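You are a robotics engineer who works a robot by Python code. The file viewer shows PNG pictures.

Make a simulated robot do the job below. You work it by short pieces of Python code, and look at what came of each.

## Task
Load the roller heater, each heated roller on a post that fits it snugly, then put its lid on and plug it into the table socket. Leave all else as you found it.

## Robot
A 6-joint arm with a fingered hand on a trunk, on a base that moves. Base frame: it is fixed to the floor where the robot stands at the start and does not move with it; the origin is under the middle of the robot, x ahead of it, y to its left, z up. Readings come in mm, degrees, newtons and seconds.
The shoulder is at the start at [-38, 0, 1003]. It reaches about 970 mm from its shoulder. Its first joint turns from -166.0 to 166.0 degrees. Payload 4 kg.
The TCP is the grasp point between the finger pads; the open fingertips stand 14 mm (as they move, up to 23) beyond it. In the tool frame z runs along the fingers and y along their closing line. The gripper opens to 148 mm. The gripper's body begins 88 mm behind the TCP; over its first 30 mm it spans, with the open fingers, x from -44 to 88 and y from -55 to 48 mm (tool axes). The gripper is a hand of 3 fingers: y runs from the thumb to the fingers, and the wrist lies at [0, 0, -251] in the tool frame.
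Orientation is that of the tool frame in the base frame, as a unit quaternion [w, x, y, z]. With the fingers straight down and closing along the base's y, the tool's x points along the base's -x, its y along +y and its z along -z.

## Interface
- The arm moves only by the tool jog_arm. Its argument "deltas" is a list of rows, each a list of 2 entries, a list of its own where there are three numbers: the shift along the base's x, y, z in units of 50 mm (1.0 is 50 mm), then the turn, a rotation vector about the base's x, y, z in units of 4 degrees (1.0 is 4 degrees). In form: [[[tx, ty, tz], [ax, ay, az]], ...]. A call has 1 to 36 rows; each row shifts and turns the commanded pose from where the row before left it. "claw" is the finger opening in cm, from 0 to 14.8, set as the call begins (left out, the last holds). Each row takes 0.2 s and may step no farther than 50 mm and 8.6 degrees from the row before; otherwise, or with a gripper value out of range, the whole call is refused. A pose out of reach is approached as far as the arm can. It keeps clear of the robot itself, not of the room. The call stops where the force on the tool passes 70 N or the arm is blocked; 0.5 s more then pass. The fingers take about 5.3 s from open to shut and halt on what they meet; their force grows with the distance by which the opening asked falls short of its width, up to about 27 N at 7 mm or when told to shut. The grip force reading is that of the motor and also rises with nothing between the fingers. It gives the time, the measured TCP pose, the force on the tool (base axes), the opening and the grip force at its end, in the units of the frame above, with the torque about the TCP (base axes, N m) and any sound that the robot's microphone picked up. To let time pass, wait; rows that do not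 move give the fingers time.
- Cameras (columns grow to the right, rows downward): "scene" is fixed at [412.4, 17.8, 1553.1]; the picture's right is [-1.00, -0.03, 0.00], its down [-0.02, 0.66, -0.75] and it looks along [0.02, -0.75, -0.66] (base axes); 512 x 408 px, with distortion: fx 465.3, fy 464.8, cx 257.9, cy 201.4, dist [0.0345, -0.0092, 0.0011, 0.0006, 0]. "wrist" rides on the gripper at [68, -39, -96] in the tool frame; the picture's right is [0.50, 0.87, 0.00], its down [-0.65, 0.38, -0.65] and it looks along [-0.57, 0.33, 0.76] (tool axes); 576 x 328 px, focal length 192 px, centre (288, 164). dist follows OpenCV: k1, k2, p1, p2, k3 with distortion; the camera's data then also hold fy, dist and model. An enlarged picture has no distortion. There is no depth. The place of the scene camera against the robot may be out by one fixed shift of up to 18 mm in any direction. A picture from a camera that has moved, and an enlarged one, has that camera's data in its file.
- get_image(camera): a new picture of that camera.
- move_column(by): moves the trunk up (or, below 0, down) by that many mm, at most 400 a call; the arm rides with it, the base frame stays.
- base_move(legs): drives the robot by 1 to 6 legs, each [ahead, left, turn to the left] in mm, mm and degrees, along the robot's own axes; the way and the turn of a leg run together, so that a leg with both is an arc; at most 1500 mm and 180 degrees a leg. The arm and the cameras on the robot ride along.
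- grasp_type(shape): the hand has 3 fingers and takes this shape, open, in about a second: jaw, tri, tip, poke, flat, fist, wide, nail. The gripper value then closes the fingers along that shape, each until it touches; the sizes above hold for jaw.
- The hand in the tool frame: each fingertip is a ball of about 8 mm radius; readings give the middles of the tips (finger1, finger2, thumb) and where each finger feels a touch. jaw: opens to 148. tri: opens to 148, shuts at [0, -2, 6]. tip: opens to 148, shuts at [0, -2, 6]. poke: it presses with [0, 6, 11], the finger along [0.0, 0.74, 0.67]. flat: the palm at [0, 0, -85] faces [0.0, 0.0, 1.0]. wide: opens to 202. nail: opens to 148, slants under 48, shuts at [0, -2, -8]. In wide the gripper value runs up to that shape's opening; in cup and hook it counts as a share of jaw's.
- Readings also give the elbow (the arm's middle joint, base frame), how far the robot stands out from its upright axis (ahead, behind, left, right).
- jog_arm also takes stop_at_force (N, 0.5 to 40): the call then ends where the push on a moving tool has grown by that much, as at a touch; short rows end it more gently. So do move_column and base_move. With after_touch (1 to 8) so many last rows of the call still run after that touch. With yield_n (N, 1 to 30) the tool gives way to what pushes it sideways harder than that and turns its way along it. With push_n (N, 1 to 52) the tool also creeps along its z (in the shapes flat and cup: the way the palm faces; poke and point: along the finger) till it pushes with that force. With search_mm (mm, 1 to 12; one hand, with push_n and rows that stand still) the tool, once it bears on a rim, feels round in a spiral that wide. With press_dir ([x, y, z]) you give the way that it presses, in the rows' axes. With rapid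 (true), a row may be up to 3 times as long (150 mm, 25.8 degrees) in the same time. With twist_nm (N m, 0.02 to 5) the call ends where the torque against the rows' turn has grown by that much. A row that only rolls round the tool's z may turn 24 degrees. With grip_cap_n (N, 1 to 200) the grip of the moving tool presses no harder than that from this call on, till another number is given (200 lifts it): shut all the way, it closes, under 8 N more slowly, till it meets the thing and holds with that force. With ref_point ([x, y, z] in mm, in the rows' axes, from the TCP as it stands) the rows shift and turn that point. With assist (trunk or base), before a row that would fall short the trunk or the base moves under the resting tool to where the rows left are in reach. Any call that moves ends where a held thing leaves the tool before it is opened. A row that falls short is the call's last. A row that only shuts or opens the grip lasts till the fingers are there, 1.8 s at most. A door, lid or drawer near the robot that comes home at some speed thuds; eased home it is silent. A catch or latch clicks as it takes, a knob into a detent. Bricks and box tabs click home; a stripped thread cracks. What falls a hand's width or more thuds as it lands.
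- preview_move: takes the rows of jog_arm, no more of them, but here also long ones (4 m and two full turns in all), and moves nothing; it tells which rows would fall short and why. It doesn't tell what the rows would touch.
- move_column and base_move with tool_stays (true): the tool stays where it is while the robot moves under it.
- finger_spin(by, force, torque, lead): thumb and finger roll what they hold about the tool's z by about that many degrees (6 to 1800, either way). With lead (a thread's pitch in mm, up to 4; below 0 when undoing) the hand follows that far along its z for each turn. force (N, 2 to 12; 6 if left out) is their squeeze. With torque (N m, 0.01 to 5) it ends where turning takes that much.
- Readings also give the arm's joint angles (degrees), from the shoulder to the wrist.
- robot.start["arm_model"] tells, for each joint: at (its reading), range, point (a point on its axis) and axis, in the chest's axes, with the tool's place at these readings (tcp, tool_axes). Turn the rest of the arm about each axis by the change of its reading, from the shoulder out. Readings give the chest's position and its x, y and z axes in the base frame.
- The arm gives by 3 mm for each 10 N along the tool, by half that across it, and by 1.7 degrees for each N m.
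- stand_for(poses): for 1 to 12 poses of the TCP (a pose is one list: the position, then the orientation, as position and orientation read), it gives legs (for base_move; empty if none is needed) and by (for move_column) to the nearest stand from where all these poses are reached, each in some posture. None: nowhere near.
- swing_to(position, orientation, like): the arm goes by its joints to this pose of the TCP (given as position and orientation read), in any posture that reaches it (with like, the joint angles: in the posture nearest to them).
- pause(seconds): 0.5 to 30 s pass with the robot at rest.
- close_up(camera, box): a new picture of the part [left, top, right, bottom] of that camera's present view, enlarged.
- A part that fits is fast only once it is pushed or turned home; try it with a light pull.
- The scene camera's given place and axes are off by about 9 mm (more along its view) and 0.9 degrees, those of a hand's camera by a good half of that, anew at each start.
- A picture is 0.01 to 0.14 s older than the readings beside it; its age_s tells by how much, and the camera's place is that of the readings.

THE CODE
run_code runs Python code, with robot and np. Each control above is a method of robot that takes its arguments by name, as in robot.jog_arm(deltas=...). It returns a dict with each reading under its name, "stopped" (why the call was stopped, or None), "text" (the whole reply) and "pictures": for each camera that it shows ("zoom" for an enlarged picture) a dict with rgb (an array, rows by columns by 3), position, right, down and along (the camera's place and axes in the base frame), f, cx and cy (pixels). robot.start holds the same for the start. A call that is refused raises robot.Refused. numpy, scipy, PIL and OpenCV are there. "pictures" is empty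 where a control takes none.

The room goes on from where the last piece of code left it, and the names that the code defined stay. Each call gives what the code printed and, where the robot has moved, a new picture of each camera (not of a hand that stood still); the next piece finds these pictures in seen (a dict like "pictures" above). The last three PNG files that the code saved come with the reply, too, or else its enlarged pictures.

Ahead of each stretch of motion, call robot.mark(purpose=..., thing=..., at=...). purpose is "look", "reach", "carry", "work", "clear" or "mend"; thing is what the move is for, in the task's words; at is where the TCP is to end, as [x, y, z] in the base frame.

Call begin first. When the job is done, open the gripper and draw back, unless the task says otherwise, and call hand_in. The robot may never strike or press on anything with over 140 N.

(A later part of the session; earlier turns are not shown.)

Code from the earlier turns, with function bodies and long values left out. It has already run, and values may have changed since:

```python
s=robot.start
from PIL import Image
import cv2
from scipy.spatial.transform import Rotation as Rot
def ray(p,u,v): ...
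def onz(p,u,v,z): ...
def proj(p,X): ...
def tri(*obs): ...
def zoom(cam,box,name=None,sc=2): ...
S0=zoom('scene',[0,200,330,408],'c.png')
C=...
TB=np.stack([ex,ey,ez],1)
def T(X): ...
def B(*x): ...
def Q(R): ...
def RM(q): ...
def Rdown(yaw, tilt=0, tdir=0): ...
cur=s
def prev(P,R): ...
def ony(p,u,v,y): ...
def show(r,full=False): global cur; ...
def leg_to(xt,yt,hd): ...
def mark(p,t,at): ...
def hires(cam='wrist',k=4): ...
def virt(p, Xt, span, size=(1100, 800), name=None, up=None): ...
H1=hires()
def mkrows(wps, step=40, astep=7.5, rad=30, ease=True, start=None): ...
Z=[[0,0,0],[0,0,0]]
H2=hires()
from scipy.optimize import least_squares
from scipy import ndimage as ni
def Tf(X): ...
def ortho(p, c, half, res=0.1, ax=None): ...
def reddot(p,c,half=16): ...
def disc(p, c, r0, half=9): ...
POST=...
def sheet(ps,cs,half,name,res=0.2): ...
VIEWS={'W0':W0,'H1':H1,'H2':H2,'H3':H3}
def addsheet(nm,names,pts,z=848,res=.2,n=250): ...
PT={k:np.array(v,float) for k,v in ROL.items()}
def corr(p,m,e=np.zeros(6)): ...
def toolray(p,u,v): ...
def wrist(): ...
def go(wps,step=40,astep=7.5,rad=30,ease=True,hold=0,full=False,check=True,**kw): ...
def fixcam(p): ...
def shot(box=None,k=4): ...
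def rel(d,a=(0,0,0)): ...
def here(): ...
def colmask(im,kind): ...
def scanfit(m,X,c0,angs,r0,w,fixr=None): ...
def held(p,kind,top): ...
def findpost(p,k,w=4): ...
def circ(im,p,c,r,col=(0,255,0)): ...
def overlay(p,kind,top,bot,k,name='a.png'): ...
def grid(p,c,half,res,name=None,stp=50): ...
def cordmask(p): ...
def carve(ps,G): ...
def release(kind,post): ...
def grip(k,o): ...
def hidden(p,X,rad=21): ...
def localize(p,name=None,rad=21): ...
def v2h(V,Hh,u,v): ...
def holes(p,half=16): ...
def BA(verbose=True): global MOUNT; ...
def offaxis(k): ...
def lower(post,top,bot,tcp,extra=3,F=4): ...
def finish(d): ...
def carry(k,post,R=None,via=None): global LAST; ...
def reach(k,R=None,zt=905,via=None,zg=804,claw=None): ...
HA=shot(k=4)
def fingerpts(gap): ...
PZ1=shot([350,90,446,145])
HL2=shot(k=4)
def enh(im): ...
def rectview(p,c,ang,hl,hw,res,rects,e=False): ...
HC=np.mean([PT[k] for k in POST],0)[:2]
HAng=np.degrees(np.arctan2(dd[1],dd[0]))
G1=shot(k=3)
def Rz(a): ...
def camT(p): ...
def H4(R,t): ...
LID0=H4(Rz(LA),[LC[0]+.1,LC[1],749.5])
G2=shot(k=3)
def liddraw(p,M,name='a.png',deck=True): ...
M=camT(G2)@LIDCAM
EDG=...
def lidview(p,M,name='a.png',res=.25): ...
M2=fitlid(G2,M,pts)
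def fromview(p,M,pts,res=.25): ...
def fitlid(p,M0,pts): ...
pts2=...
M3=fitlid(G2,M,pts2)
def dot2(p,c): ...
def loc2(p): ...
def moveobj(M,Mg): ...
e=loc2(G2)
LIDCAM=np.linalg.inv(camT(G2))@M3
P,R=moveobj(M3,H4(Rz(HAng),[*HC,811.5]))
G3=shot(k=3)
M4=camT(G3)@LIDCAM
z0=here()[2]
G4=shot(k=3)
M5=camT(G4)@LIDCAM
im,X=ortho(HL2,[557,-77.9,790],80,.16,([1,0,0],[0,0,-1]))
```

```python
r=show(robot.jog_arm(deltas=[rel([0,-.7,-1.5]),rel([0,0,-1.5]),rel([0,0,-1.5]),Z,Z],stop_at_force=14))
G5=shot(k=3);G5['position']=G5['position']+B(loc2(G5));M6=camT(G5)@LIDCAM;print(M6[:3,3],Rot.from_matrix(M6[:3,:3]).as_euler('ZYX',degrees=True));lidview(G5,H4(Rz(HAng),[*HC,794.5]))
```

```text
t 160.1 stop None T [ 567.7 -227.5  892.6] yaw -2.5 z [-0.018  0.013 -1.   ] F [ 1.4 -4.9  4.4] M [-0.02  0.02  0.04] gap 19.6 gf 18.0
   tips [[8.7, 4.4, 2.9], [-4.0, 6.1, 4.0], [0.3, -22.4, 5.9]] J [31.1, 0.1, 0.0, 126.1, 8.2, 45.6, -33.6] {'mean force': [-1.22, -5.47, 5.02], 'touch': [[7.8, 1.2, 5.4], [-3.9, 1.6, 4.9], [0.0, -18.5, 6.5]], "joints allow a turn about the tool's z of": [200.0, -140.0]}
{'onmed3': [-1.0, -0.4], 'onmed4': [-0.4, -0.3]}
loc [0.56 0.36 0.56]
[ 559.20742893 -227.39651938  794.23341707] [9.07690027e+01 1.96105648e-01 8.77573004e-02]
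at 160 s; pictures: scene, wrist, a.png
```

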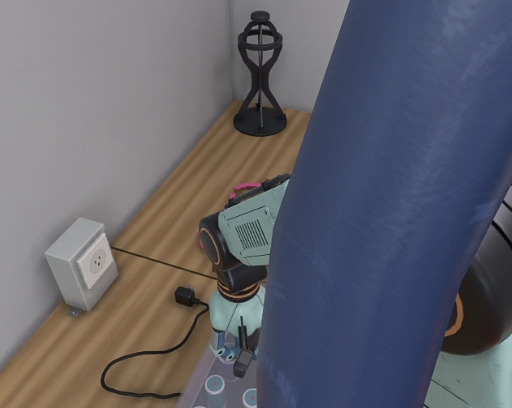

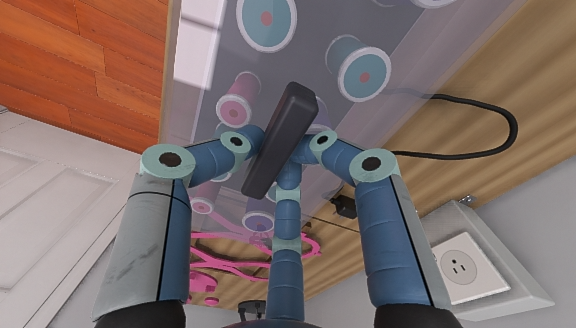

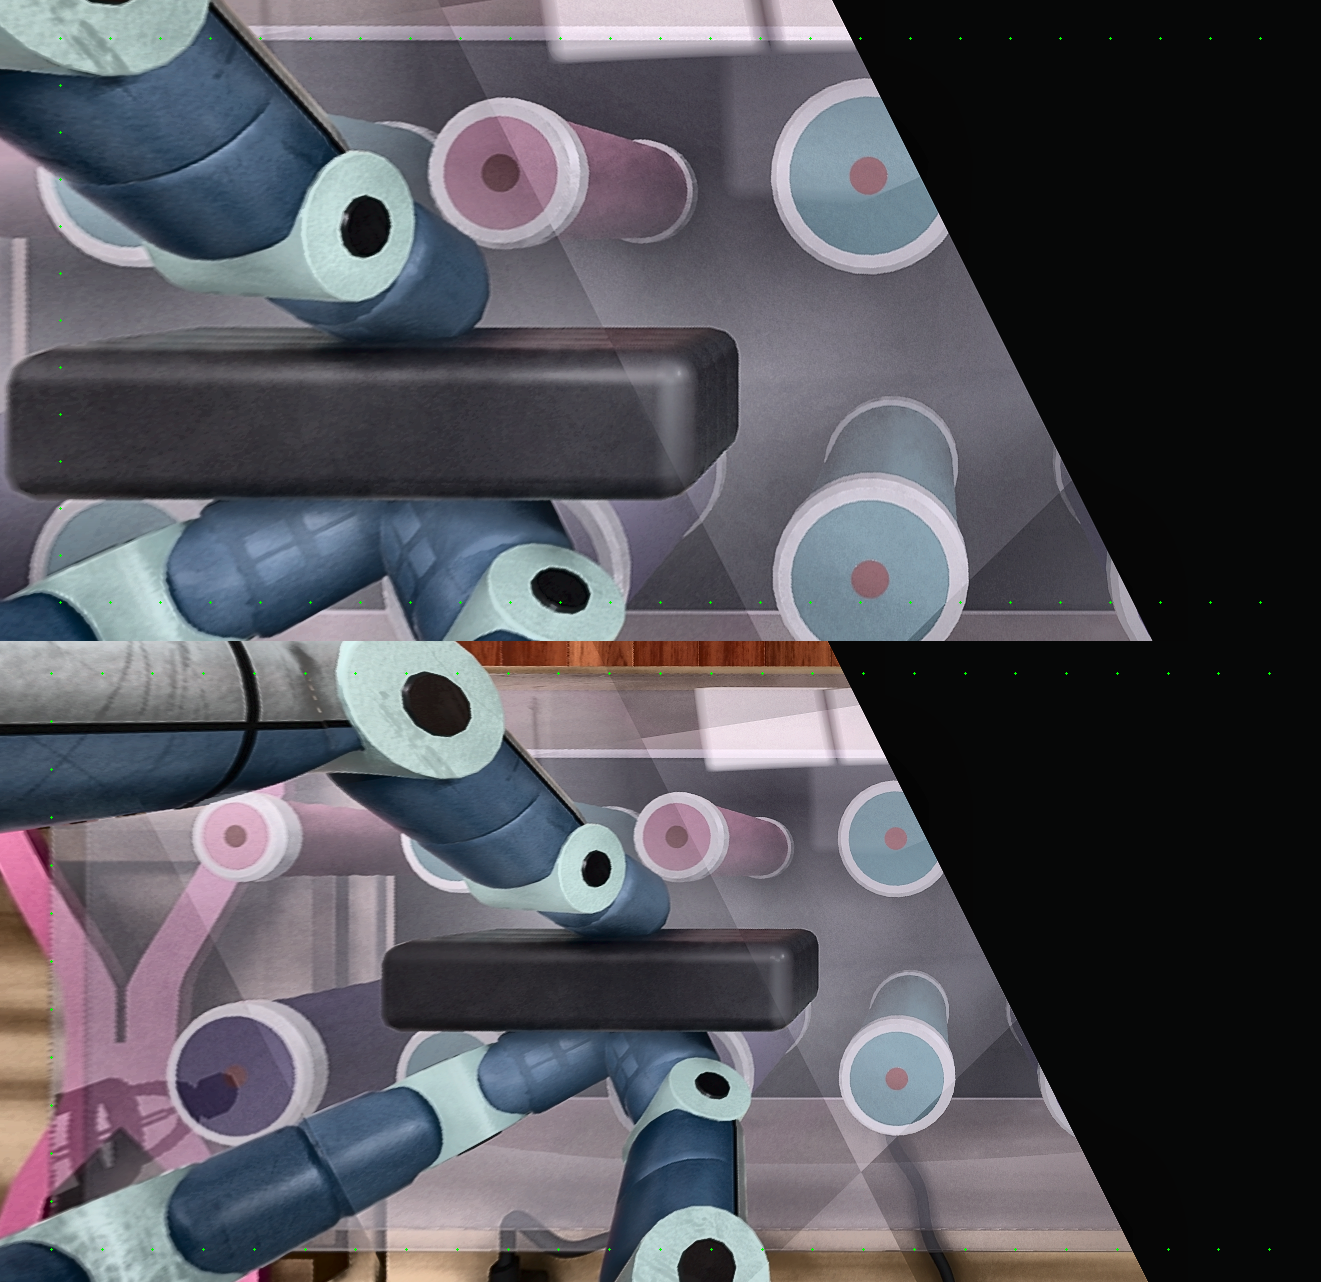

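```python
PZ1.update({k:VIEWS['Pbig1'][k] for k in('position','right','down','along')})
def gam(im,g=.6):return (255*(im/255.)**g).astype(np.uint8)
PV={n:virt(p_,[755,-365,765],90,(600,450)) for n,p_ in(('H1',H1),('H2',H2),('HA',HA),('PZ1',PZ1),('P1',VIEWS['P1']),('Pmed4',VIEWS['Pmed4']))}
v=[gam(q['rgb']) for q in PV.values()]
Image.fromarray(np.vstack([np.hstack(v[:3]),np.hstack(v[3:])])).save('a.png')
```

```text
at 160 s; pictures: a.png
```

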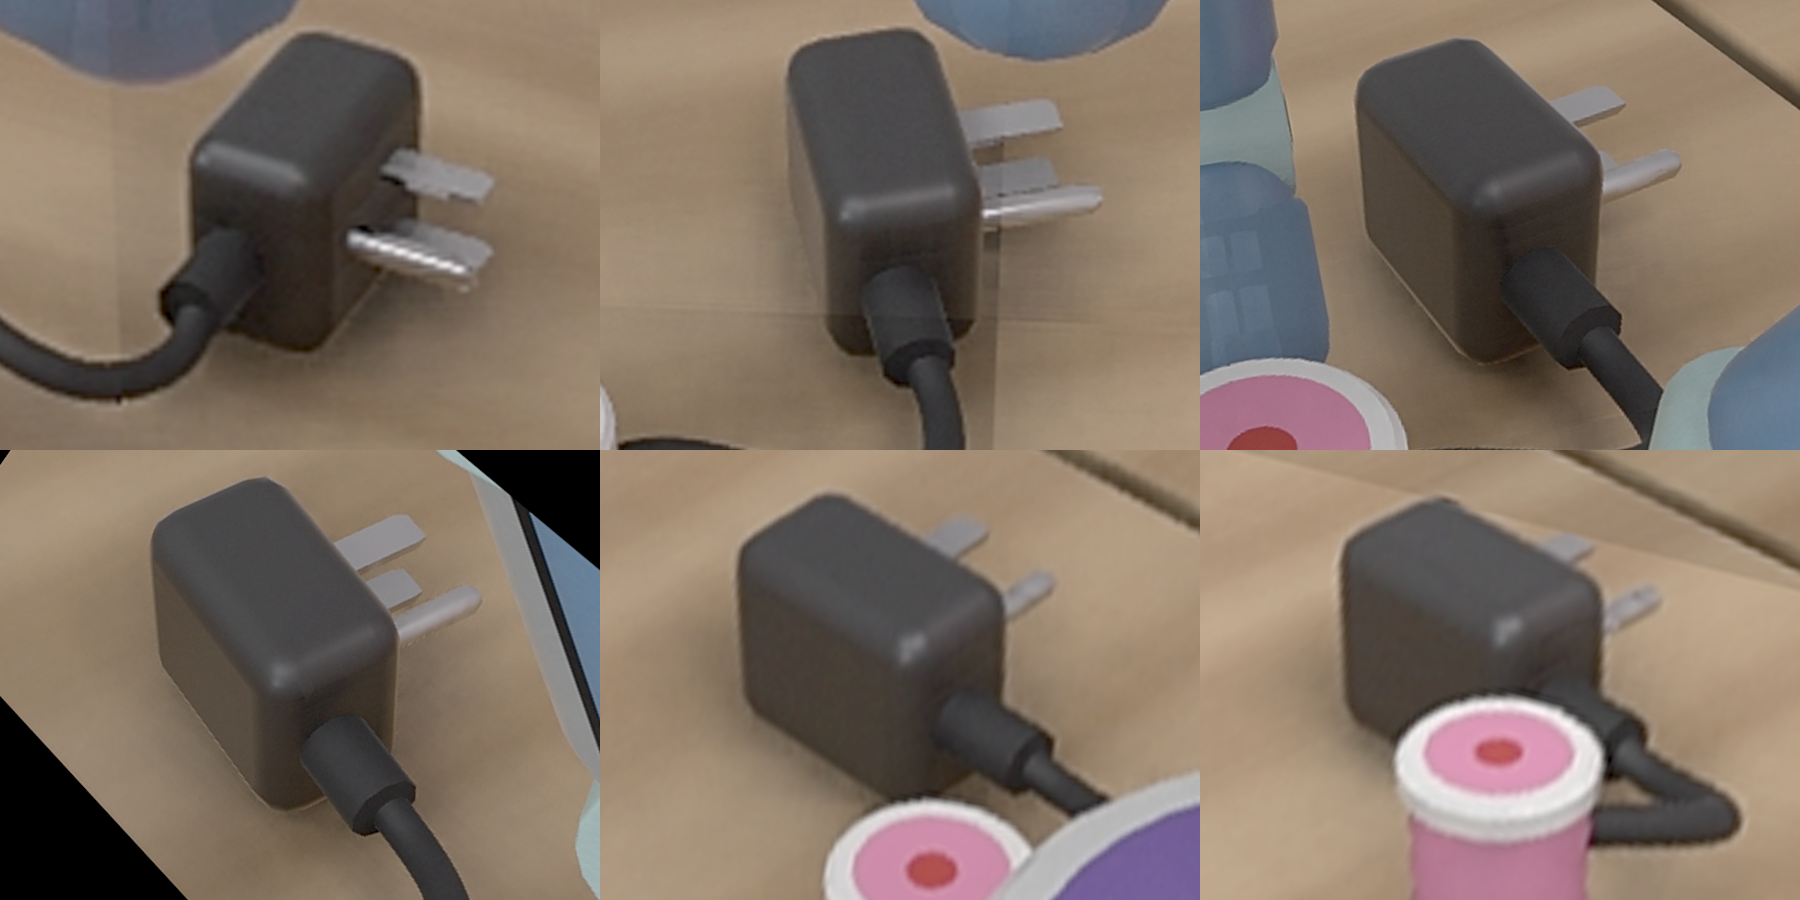

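```python
SIL={'H1':[(191,170),(191,230),(240,88),(315,31),(375,43),(419,90),(420,130),(350,308),(300,350),(250,340)],
'H2':[(788,80),(790,170),(850,34),(905,28),(950,90),(979,200),(976,300),(810,270),(850,355)],
'HA':[(1357,110),(1365,220),(1410,53),(1462,39),(1520,78),(1599,165),(1597,260),(1420,305),(1480,361)],
'PZ1':[(152,550),(160,650),(205,497),(258,478),(310,528),(396,640),(394,730),(220,745),(285,810)],
'P1':[(738,580),(745,690),(780,518),(832,493),(900,526),(1004,620),(1003,700),(800,750)]}
KP={'pin':{'H1':(473,278),'H2':(1102,197),'HA':(1679,160),'PZ1':(481,596),'P1':(1052,579)},
'bu':{'H1':(489,191),'H2':(1060,113),'HA':(1618,95),'PZ1':(418,524),'P1':(980,524)},
'bl':{'H1':(489,259),'H2':(1056,171),'PZ1':(413,578)},'rel':{'H1':(196,310),'H2':(921,367),'HA':(1600,338),'PZ1':(388,808)}}
def raybox(o,d,M,hd):
    o=M[:3,:3].T@(o-M[:3,3]);d=M[:3,:3].T@d;t0=-o@d;lo,hi=t0-40,t0+40
    for i in range(3):
        t=np.linspace(lo,hi,41);q=np.abs(o+t[:,None]*d)-hd;sd=np.linalg.norm(np.maximum(q,0),axis=1)+np.minimum(q.max(1),0);j=sd.argmin();st=t[1]-t[0];lo,hi=t[j]-st,t[j]+st
    return sd.min()
def plugM(x):
    a=np.radians(x[3]);Zp=np.array([np.cos(a),np.sin(a),0]);Xp=np.array([np.sin(a),-np.cos(a),0]);return H4(np.stack([Xp,np.cross(Zp,Xp),Zp],1),x[:3])
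rs=[(Tf(PV[n]['position']),Tf(ray(PV[n],u%600,v%450)[1])) for n,L_ in SIL.items() for u,v in L_]
so=least_squares(lambda x:[raybox(o,d,plugM(x),x[4:7]-x[7])-x[7] for o,d in rs],[757,-362,765,2,11,15,18,4],diff_step=1e-5)
print(so.x.round(2),np.abs(so.fun).max().round(2));PM0=plugM(so.x);PD=so.x[4:7];PRAD=so.x[7];print(PM0.round(3))
for k,v in KP.items():
    X,e=tri(*[(PV[n],u%600,w%450) for n,(u,w) in v.items()]);print(k,(np.linalg.inv(PM0)@[*Tf(X),1]).round(1),e)
print({k:PT[k].round(2) for k in('slotL','slotR','gnd')})
```

```text
[ 7.5986e+02 -3.6334e+02  7.6777e+02 -2.1000e-01  1.1620e+01  1.7990e+01
  1.9750e+01  6.1900e+00] 0.78
[[-4.00000e-03  0.00000e+00  1.00000e+00  7.59860e+02]
 [-1.00000e+00 -0.00000e+00 -4.00000e-03 -3.63338e+02]
 [ 0.00000e+00 -1.00000e+00  0.00000e+00  7.67770e+02]
 [ 0.00000e+00  0.00000e+00  0.00000e+00  1.00000e+00]]
pin [31.9 -0.2 -8.2  1. ] [0.2, 0.1, 0.2, 0.4, 0.1]
bu [28.5 -6.4  4.2  1. ] [0.1, 0.1, 0.3, 0.6, 0.3]
bl [28.5  6.7  5.1  1. ] [0.1, 0.3, 0.3]
rel [ -0.9   0.2 -34.1   1. ] [0.7, 0.8, 0.8, 0.4]
{'slotL': array([ 925.27, -315.37,  858.41]), 'slotR': array([ 925.41, -328.02,  858.44]), 'gnd': array([ 925.32, -321.68,  846.53])}
at 160 s; pictures: none, as the robot has not moved
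```

```python
def graspT(a=20,X=8,Y=-9.5):
    a=np.radians(a);y=np.array([np.cos(a),-np.sin(a),0]);z=np.array([np.sin(a),np.cos(a),0]);return H4(np.stack([np.cross(y,z),y,z],1),np.array([X,Y,0])-15.5*y-6*z)
GT=graspT();SOCK=H4(Rz(.65),[925.33,-321.7,854.5]);PIN=SOCK@H4(np.eye(3),[-11.5,0,0])
Tg=PM0@GT;Ts=PIN@GT;print(Tg.round(3));print(Ts.round(3))
print(robot.stand_for(poses=[list(B(T_[:3,3]))+Q(TB@T_[:3,:3]) for T_ in(Tg,Ts)])['text'])
h=here();mark('clear','lid',[h[0],h[1],937])
show(robot.jog_arm(deltas=[Z,Z,Z,rel([0,0,8]),rel([0,0,16]),rel([0,0,16]),rel([0,0,7])],claw=5.7))
mark('reach','plug',Tg[:3,3])
r=show(robot.base_move(legs=[leg_to(287,-225,-19.1)]));print(T(list(r['robot x, y, heading'][:2])+[0]))
rows=mkrows([(Tg[:3,3]+[0,0,40],TB@Tg[:3,:3]),(Tg[:3,3],None),(Tg[:3,3]+[0,0,50],None),(Ts[:3,3]-[50,0,0],TB@Ts[:3,:3]),(Ts[:3,3],None)],step=100,astep=20,ease=False)
print(robot.preview_move(deltas=rows)['text'])
```

```text
[[ 1.00000e+00 -4.00000e-03 -1.00000e-03  7.59892e+02]
 [-4.00000e-03 -9.40000e-01 -3.42000e-01 -3.54721e+02]
 [ 0.00000e+00  3.42000e-01 -9.40000e-01  7.77607e+02]
 [ 0.00000e+00  0.00000e+00  0.00000e+00  1.00000e+00]]
[[ 0.00000e+00  9.44000e-01  3.31000e-01  9.05326e+02]
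 [ 0.00000e+00 -3.31000e-01  9.44000e-01 -3.31764e+02]
 [ 1.00000e+00  0.00000e+00  0.00000e+00  8.54500e+02]
 [ 0.00000e+00  0.00000e+00  0.00000e+00  1.00000e+00]]
legs: [[75.0, -75.0, 0.0]]
by: -100.0
t 163.8 stop None T [ 567.6 -224.3  937.1] yaw -2.7 z [-0.018  0.013 -1.   ] F [ 0.7 -0.3 -0.7] M [0.01 0.01 0.02] gap 57.1 gf 0.1
   tips [[31.5, 18.1, 6.5], [-32.3, 17.1, 5.7], [-0.1, -37.6, 6.5]] J [31.7, -4.3, 0.0, 122.9, 7.5, 53.4, -32.9] {"joints allow a turn about the tool's z of": [200.0, -140.0]}
t 169.9 stop stopped in leg 1: the robot was blocked (the scanner: something stands in the base's way); the commanded pose is now the measured one T [ 567.  -367.5  936.7] yaw -2.4 z [-0.018  0.016 -1.   ] F [-0.5 -0.2  0.6] M [-0.02  0.    0.03] gap 57.1 gf 0.0
   tips [[31.5, 18.1, 6.5], [-32.3, 17.1, 5.7], [-0.1, -37.6, 6.5]] J [31.7, -4.3, 0.0, 122.9, 7.5, 53.4, -32.9] {'stops so far': 1, 'stopped in leg 1': "the robot was blocked (the scanner: something stands in the base's way); the commanded pose is now the measured one"}
[ 281.3 -197.9    0. ]
every row is in reach
fingertips at the last pose, as now bent (base frame): [[764.0, -618.0, 886.0], [764.0, -618.0, 822.0], [721.0, -584.0, 855.0]]
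at 170 s; pictures: scene, wrist
```

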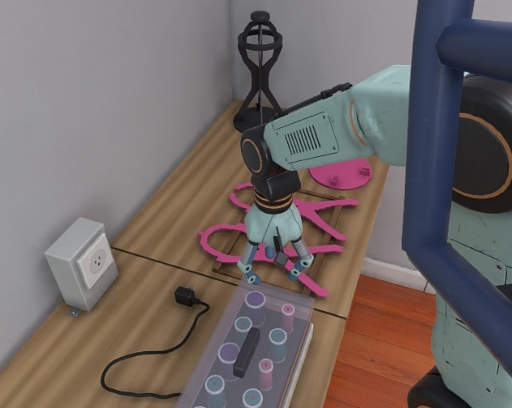

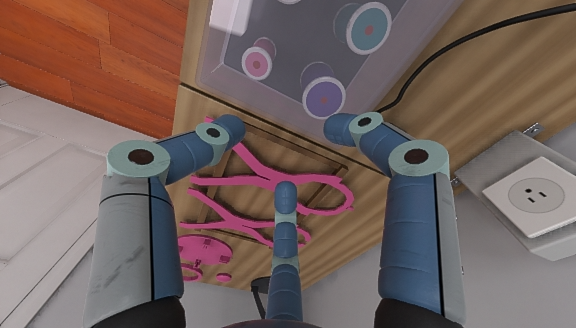

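```python
K0=shot(k=3);print({k:(P-PT[k]).round(1) for k,P in holes(K0).items()})
zoom('scene',[160,270,330,408],'c.png')
go([([740,-356,928],Rdown(-70,12,-80)),(Tg[:3,3]+[0,0,70],TB@Tg[:3,:3]),(Tg[:3,3]+[0,0,40],None)],step=32,rad=35)
K1=shot([180,60,396,200]);K1f=shot(k=3)
def plugdraw(p,M,name=None,sc=2,g=.6,extra=()):
    im=cv2.resize(gam(p['rgb'],g),None,fx=sc,fy=sc,interpolation=cv2.INTER_CUBIC)
    rng=np.random.default_rng(0);n=rng.normal(size=(6000,3));n/=np.linalg.norm(n,axis=1)[:,None];P=np.sign(n)*(PD-PRAD)+n*PRAD
    pr=lambda P:(proj(p,(np.array(P,float)@M[:3,:3].T+M[:3,3])@TB.T)+.5)*sc-.5
    hull=cv2.convexHull(pr(P).astype(np.float32))[:,0];hull=np.vstack([hull,hull[:1]]);S=np.r_[0,np.cumsum(np.linalg.norm(np.diff(hull,axis=0),axis=1))]
    for t in np.arange(0,S[-1],10):cv2.circle(im,(int(round(np.interp(t,S,hull[:,0]))),int(round(np.interp(t,S,hull[:,1])))),1,(0,255,0),-1)
    for tip in TIPS.values():
        for u,v in pr([[x,tip[1],tip[2]] for x in np.linspace(11.5,tip[0],5)]):cv2.circle(im,(int(round(u)),int(round(v))),1,(255,0,0),-1)
    for X in extra:
        u,v=(proj(p,B(X))+.5)*sc-.5;cv2.circle(im,(int(round(u)),int(round(v))),2,(0,255,255),-1)
    if name:Image.fromarray(im).save(name)
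    return im
TIPS={'pin':[31.9,0,-7.9],'bu':[28.5,-6.35,4.2],'bl':[28.5,6.35,4.2]}
plugdraw(K1,PM0,'a.png');
```

```text
{'slotL': array([ 0.1, -0.8, -1.2]), 'slotR': array([-0.1, -0.8, -1.1]), 'gnd': array([ 0. , -0.8, -1.1])}
t 173.3 stop None T [ 758.8 -353.5  817.6] yaw -90.4 z [-0.007 -0.341 -0.94 ] F [ 0.4 -0.2 -0.3] M [ 0.01 -0.02  0.01] gap 57.2 gf 0.0
   tips [[31.5, 18.1, 6.5], [-32.3, 17.1, 5.7], [-0.1, -37.6, 6.5]] J [8.4, 25.6, 0.0, 100.2, -26.8, 43.9, 102.3] {"joints allow a turn about the tool's z of": [70.0, -270.0], 'stops so far': 1}
   here [ 758.7 -353.8  817.8] err [-1.2  1.   0.2]
at 173 s; pictures: scene, wrist, c.png, a.png
```

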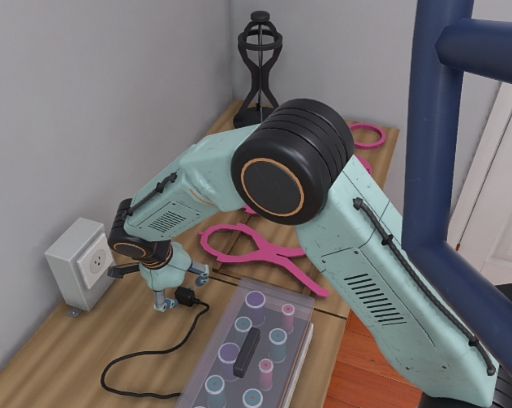

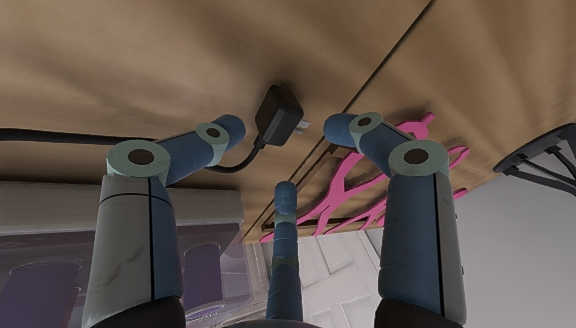

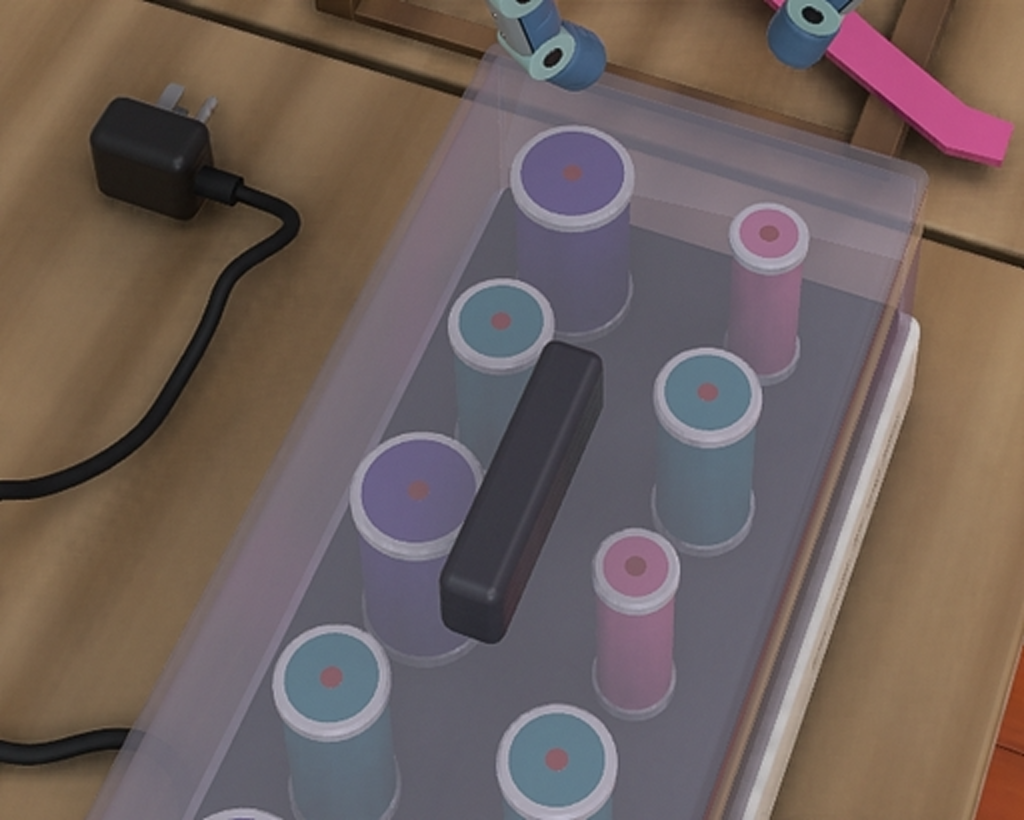

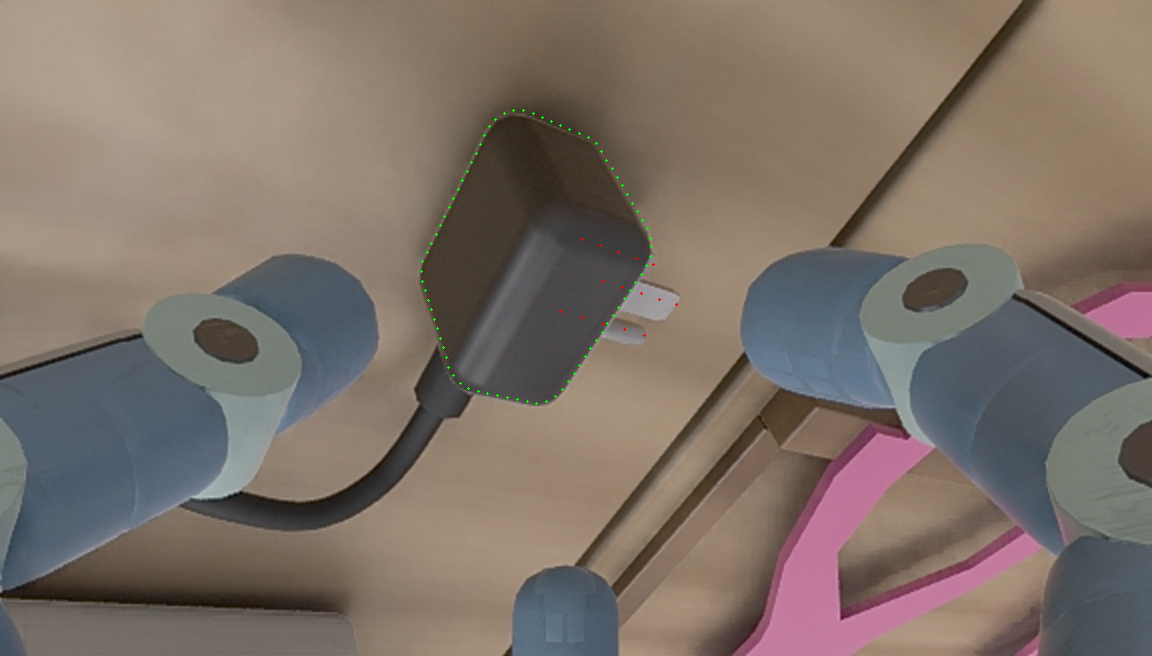

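```python
go([(Tg[:3,3]+[-.2,0,25],TB@Tg[:3,:3]),(Tg[:3,3]+[-.2,0,0],None)],step=5,ease=False,stop_at_force=4)
K2=shot([200,70,376,200]);plugdraw(K2,PM0,'a.png')
def tipsplug(M):
    R=TB.T@RM(cur['orientation']);return [(np.linalg.inv(M)@[*(here()+R@t),1])[:3].round(1).tolist() for t in cur['fingertips']]
print(tipsplug(PM0))
zoom('scene',[135,260,235,340],'b.png');
```

```text
t 175.5 stop None T [ 761.  -355.6  777.9] yaw -90.1 z [ 0.003 -0.337 -0.941] F [-0.2 -0.1 -0.1] M [-0.03 -0.01 -0.01] gap 57.2 gf 0.1
   tips [[31.5, 18.1, 6.5], [-32.3, 17.1, 5.7], [-0.1, -37.6, 6.5]] J [8.6, 29.7, 0.0, 100.8, -29.2, 39.0, 105.1] {"joints allow a turn about the tool's z of": [60.0, -270.0], 'stops so far': 1}
   here [ 761.4 -355.5  777.8] err [ 1.7 -0.8  0.2]
[[11.3, -10.1, 33.1], [10.3, -10.3, -30.7], [-41.1, 8.8, 1.4]]
at 176 s; pictures: scene, wrist, a.png, b.png
```

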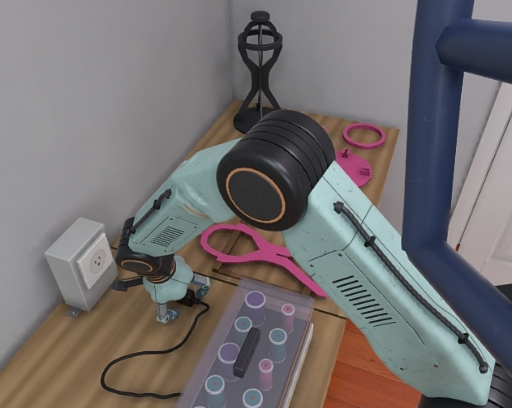

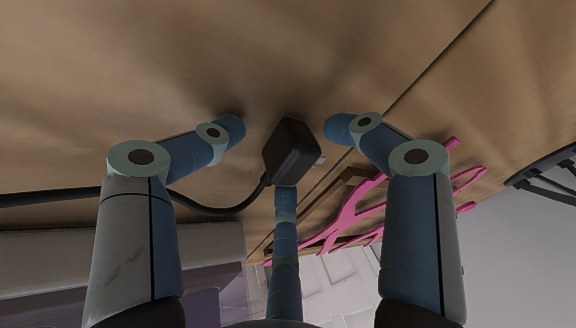

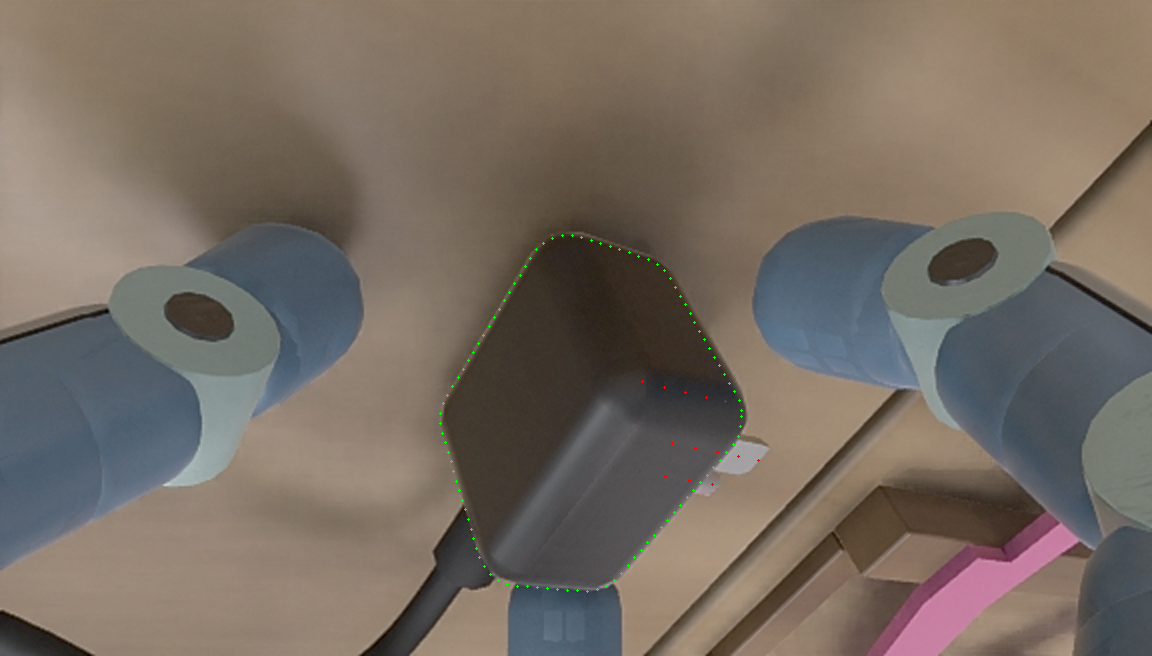

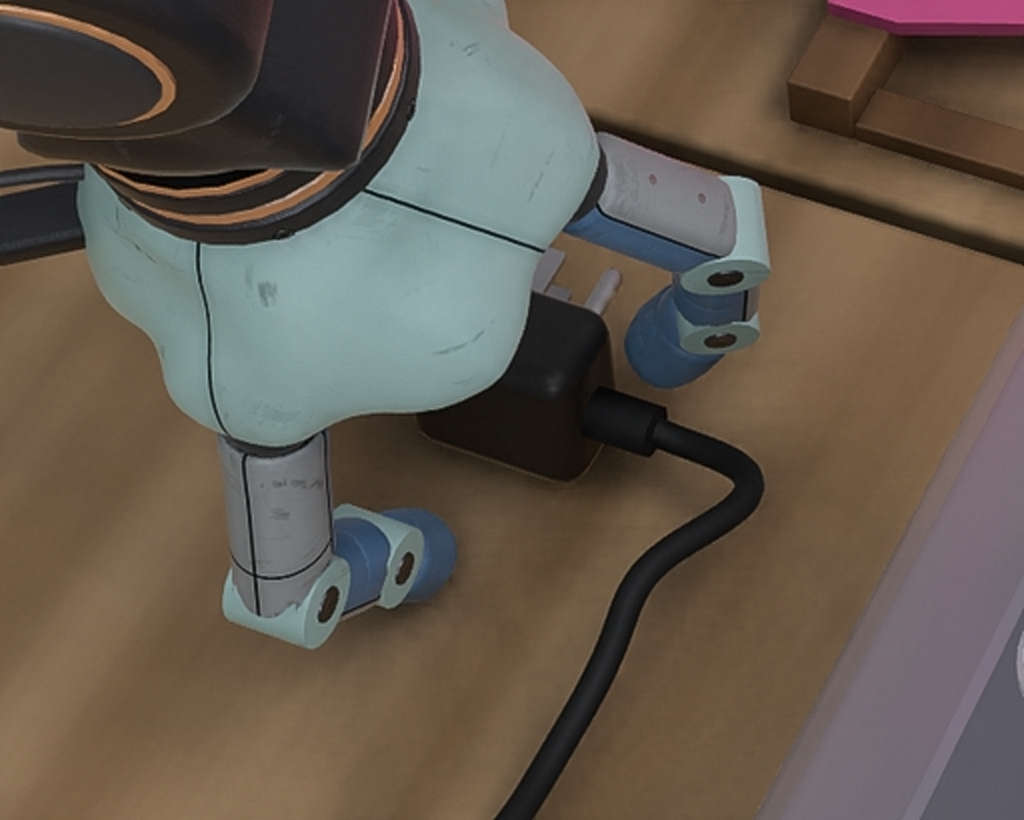

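```python
show(robot.jog_arm(deltas=[rel([-.8,.2,-.5])]+[Z]*8,claw=0,grip_cap_n=12))
K3=shot([200,70,376,200]);plugdraw(K3,PM0,'a.png');print(tipsplug(PM0))
zoom('scene',[135,260,235,340],'b.png');
```

```text
t 179.3 stop None T [ 760.8 -355.7  777.4] yaw -90.1 z [ 0.003 -0.337 -0.941] F [-0.2  0.5  0.9] M [-0.01  0.03 -0.03] gap 26.6 gf 9.0
   tips [[25.0, 15.0, 4.9], [-25.6, 15.2, 5.6], [-0.1, -10.3, 4.9]] J [8.6, 29.8, 0.0, 100.8, -29.2, 38.9, 105.1] {'mean force': [0.1, 0.02, -0.03], 'touch': [[19.3, 15.4, 5.4], [-21.1, 14.5, 6.4], [0.3, -5.2, 6.9]], "joints allow a turn about the tool's z of": [60.0, -270.0], 'stops so far': 1}
[[7.9, -10.1, 26.4], [8.5, -9.3, -24.2], [-15.8, -1.4, 1.2]]
at 179 s; pictures: scene, wrist, a.png, b.png
```

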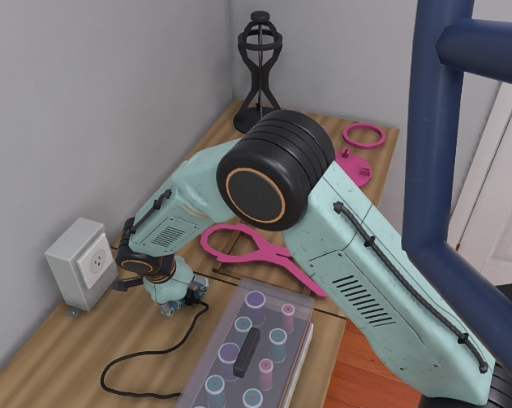

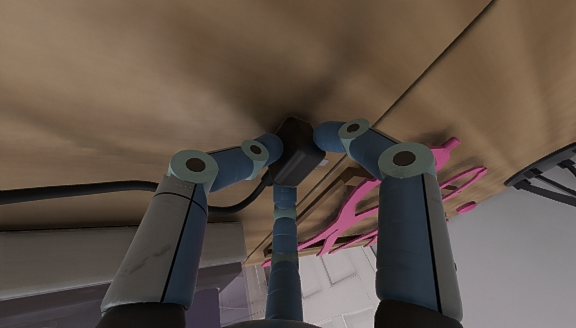

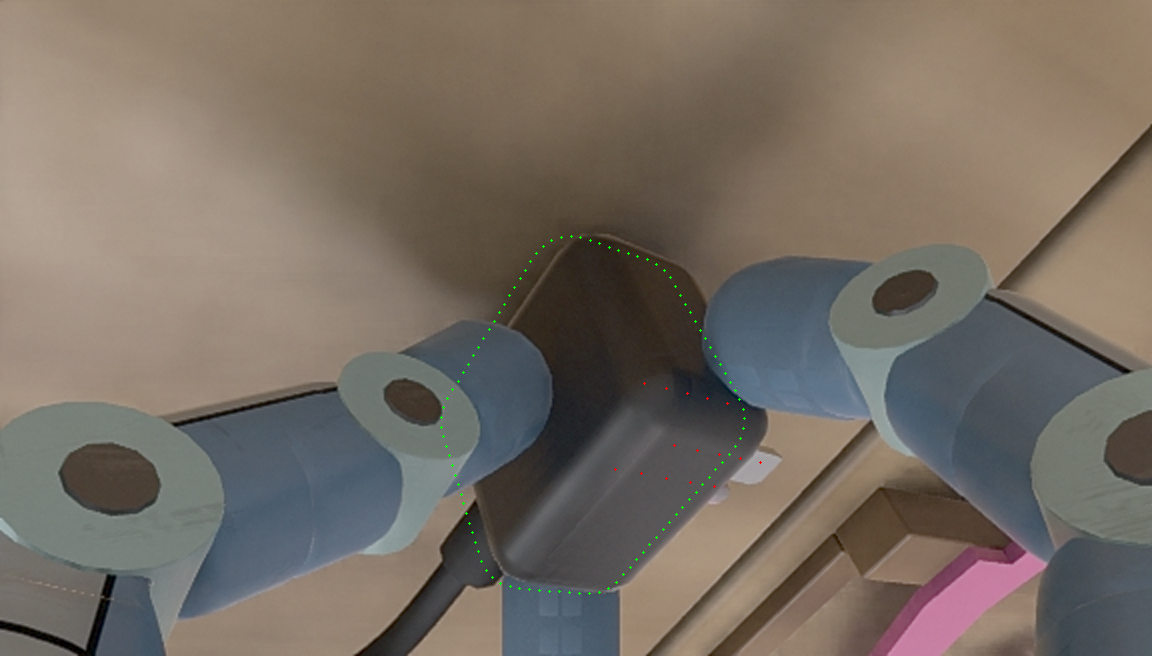

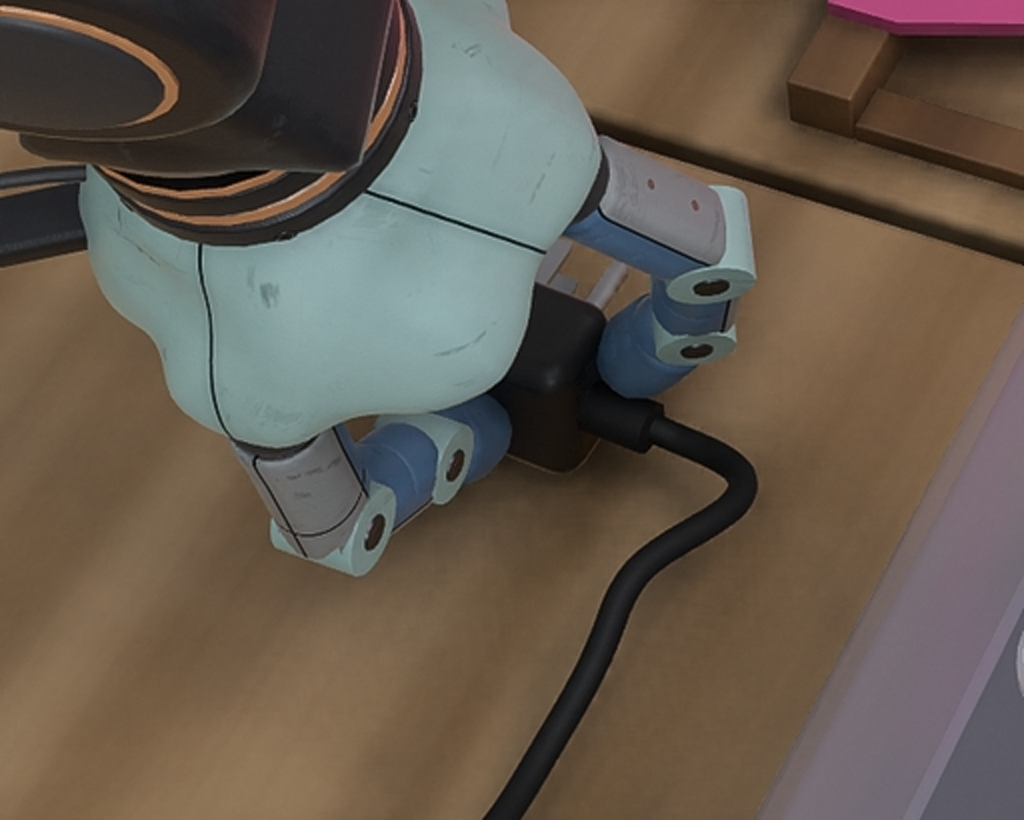

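```python
PM1=PM0.copy();PM1[:3,3]+=[1,-2,0];PLUGCAM=np.linalg.inv(camT(K3))@PM1
Ppre,Rpre=moveobj(PM1,PIN@H4(np.eye(3),[-48,0,0]));Pend,_=moveobj(PM1,PIN)
mark('carry','plug',Ppre)
h=here()
go([([h[0],h[1],h[2]+45],None),(Ppre,Rpre)],step=22,astep=6,rad=20,grip_cap_n=15)
K4=shot([200,70,376,200]);K4f=shot(k=3);PM2=camT(K4)@PLUGCAM;plugdraw(K4,PM2,'a.png',extra=[PT[k] for k in('slotL','slotR','gnd')]);print(tipsplug(PM2))
S4=zoom('scene',[75,225,175,305],'b.png');
```

```text
t 184.6 stop None T [ 854.  -331.1  855.7] yaw -19.5 z [0.333 0.943 0.006] F [-0.3  0.3 -0.9] M [-0.01  0.02 -0.07] gap 27.1 gf 14.7
   tips [[23.9, 15.4, 5.1], [-26.0, 14.5, 4.7], [-0.1, -10.3, 4.9]] J [34.6, 64.2, 0.0, 62.0, 84.4, 104.5, -46.7] {'touch': [[18.7, 14.9, 6.1], [-21.3, 15.0, 6.2], [-0.1, -4.0, 6.3]], "joints allow a turn about the tool's z of": [210.0, -120.0], 'stops so far': 1}
   here [ 854.  -330.8  855.1] err [-2.1  1.2  0.3]
[[6.3, -10.1, 25.7], [5.7, -9.9, -24.2], [-17.7, -1.5, 1.6]]
at 185 s; pictures: scene, wrist, a.png, b.png
```

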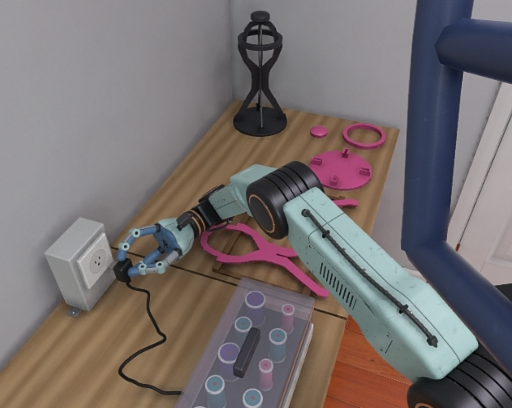

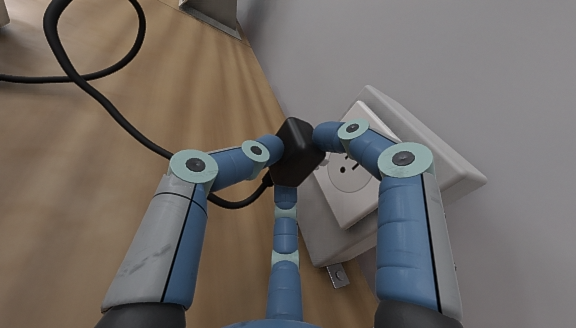

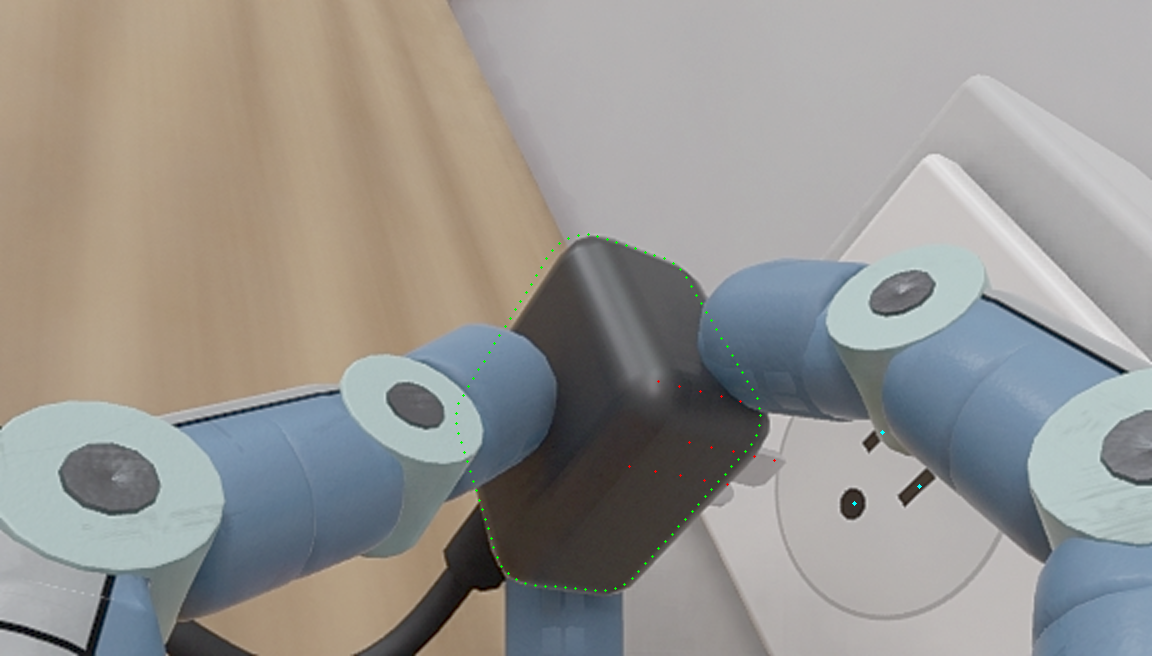

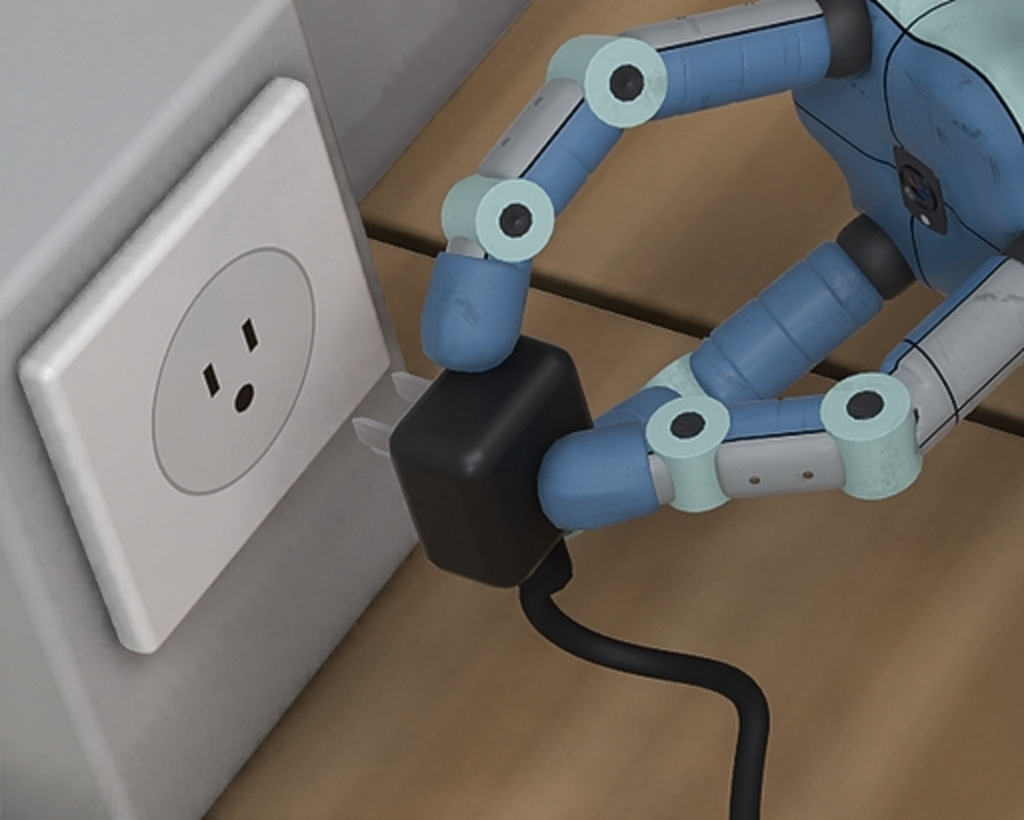

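```python
SRAW={k:np.array(s['pictures']['scene'][k],float) for k in('position','right','down','along')}
SM=np.zeros(6)
def sfix(p,half=None):
    if 'raw' not in p:
        p['raw']=SRAW
        if half:p['cx']-=half;p['cy']-=half
    p.update(corr(p,SM));return p
sfix(S0,1);sfix(S4,1)
sob=[(S0,PT[k],np.array(C[k][0],float),1) for k in('big1','sm1','med1','med2','big2','sm2','med3','pinkA','pinkB','tealA','purA','tealB')]+[(S4,PT[k],np.array(uv,float),1) for k,uv in(('slotL',(211,380)),('slotR',(249,334)),('gnd',(244,398)))]
def scal(sob):
    global SM
    def f(x):
        r=[]
        for p_,X,uv,w in sob:
            q={k:p_[k] for k in('f','cx','cy')};q.update(corr(p_,x));r.append((proj(q,B(X))-uv)/p_['f']*1000*w)
        return np.concatenate(r+[x[:3]/100])
    so=least_squares(f,SM);SM=so.x;print(SM.round(2),'rms mm',np.sqrt((so.fun**2).mean()).round(2),so.fun[-9:-3].round(2));sfix(S0);sfix(S4)
scal(sob)
sob=[]
for k in POST:
    d_=findpost(S0,k)
    if d_:sob.append((S0,PT[k],proj(S0,B(d_[0])),1))
for k in('pinkA','pinkB','pinkC','tealA','purA'):
    d_=reddot(S0,PT[k],8)
    if d_:sob.append((S0,PT[k],d_[0],1))
for k,P in holes(S4).items():sob.append((S4,PT[k],proj(S4,B(P)),3))
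print(len(sob));scal(sob)
def sshot(box):return sfix(dict(zoom('scene',box,sc=1)),.5)
S5=sshot([85,240,149,291]);K5=shot([262,108,378,192])
print({k:(P-PT[k]).round(2) for k,P in holes(K5).items()},{k:(P-PT[k]).round(2) for k,P in holes(S5).items()})
HO=[PT[k] for k in('slotL','slotR','gnd')]
plugdraw(S5,PM2,'b.png',g=.8,extra=HO);plugdraw(K5,PM2,'a.png',g=.9,extra=HO);
```

```text
[ -7.5  -19.18   1.37  -0.37  -0.41  -0.35] rms mm 0.3 [ 0.07 -0.13  0.16 -0.02  0.07 -0.28]
15
[ -7.32 -11.56  -0.18   0.09  -0.4   -0.31] rms mm 0.13 [ 0.01  0.02 -0.02  0.07 -0.05  0.05]
{'slotR': array([-0.08,  0.22, -0.53]), 'slotL': array([ 0.06,  0.29, -2.62]), 'gnd': array([ 0.02,  0.25, -0.51])} {'slotR': array([-0.08, -0.02,  0.07]), 'slotL': array([ 0.06, -0.11, -0.1 ]), 'gnd': array([ 0.02, -0.09, -0.06])}
at 185 s; pictures: b.png, a.png
```

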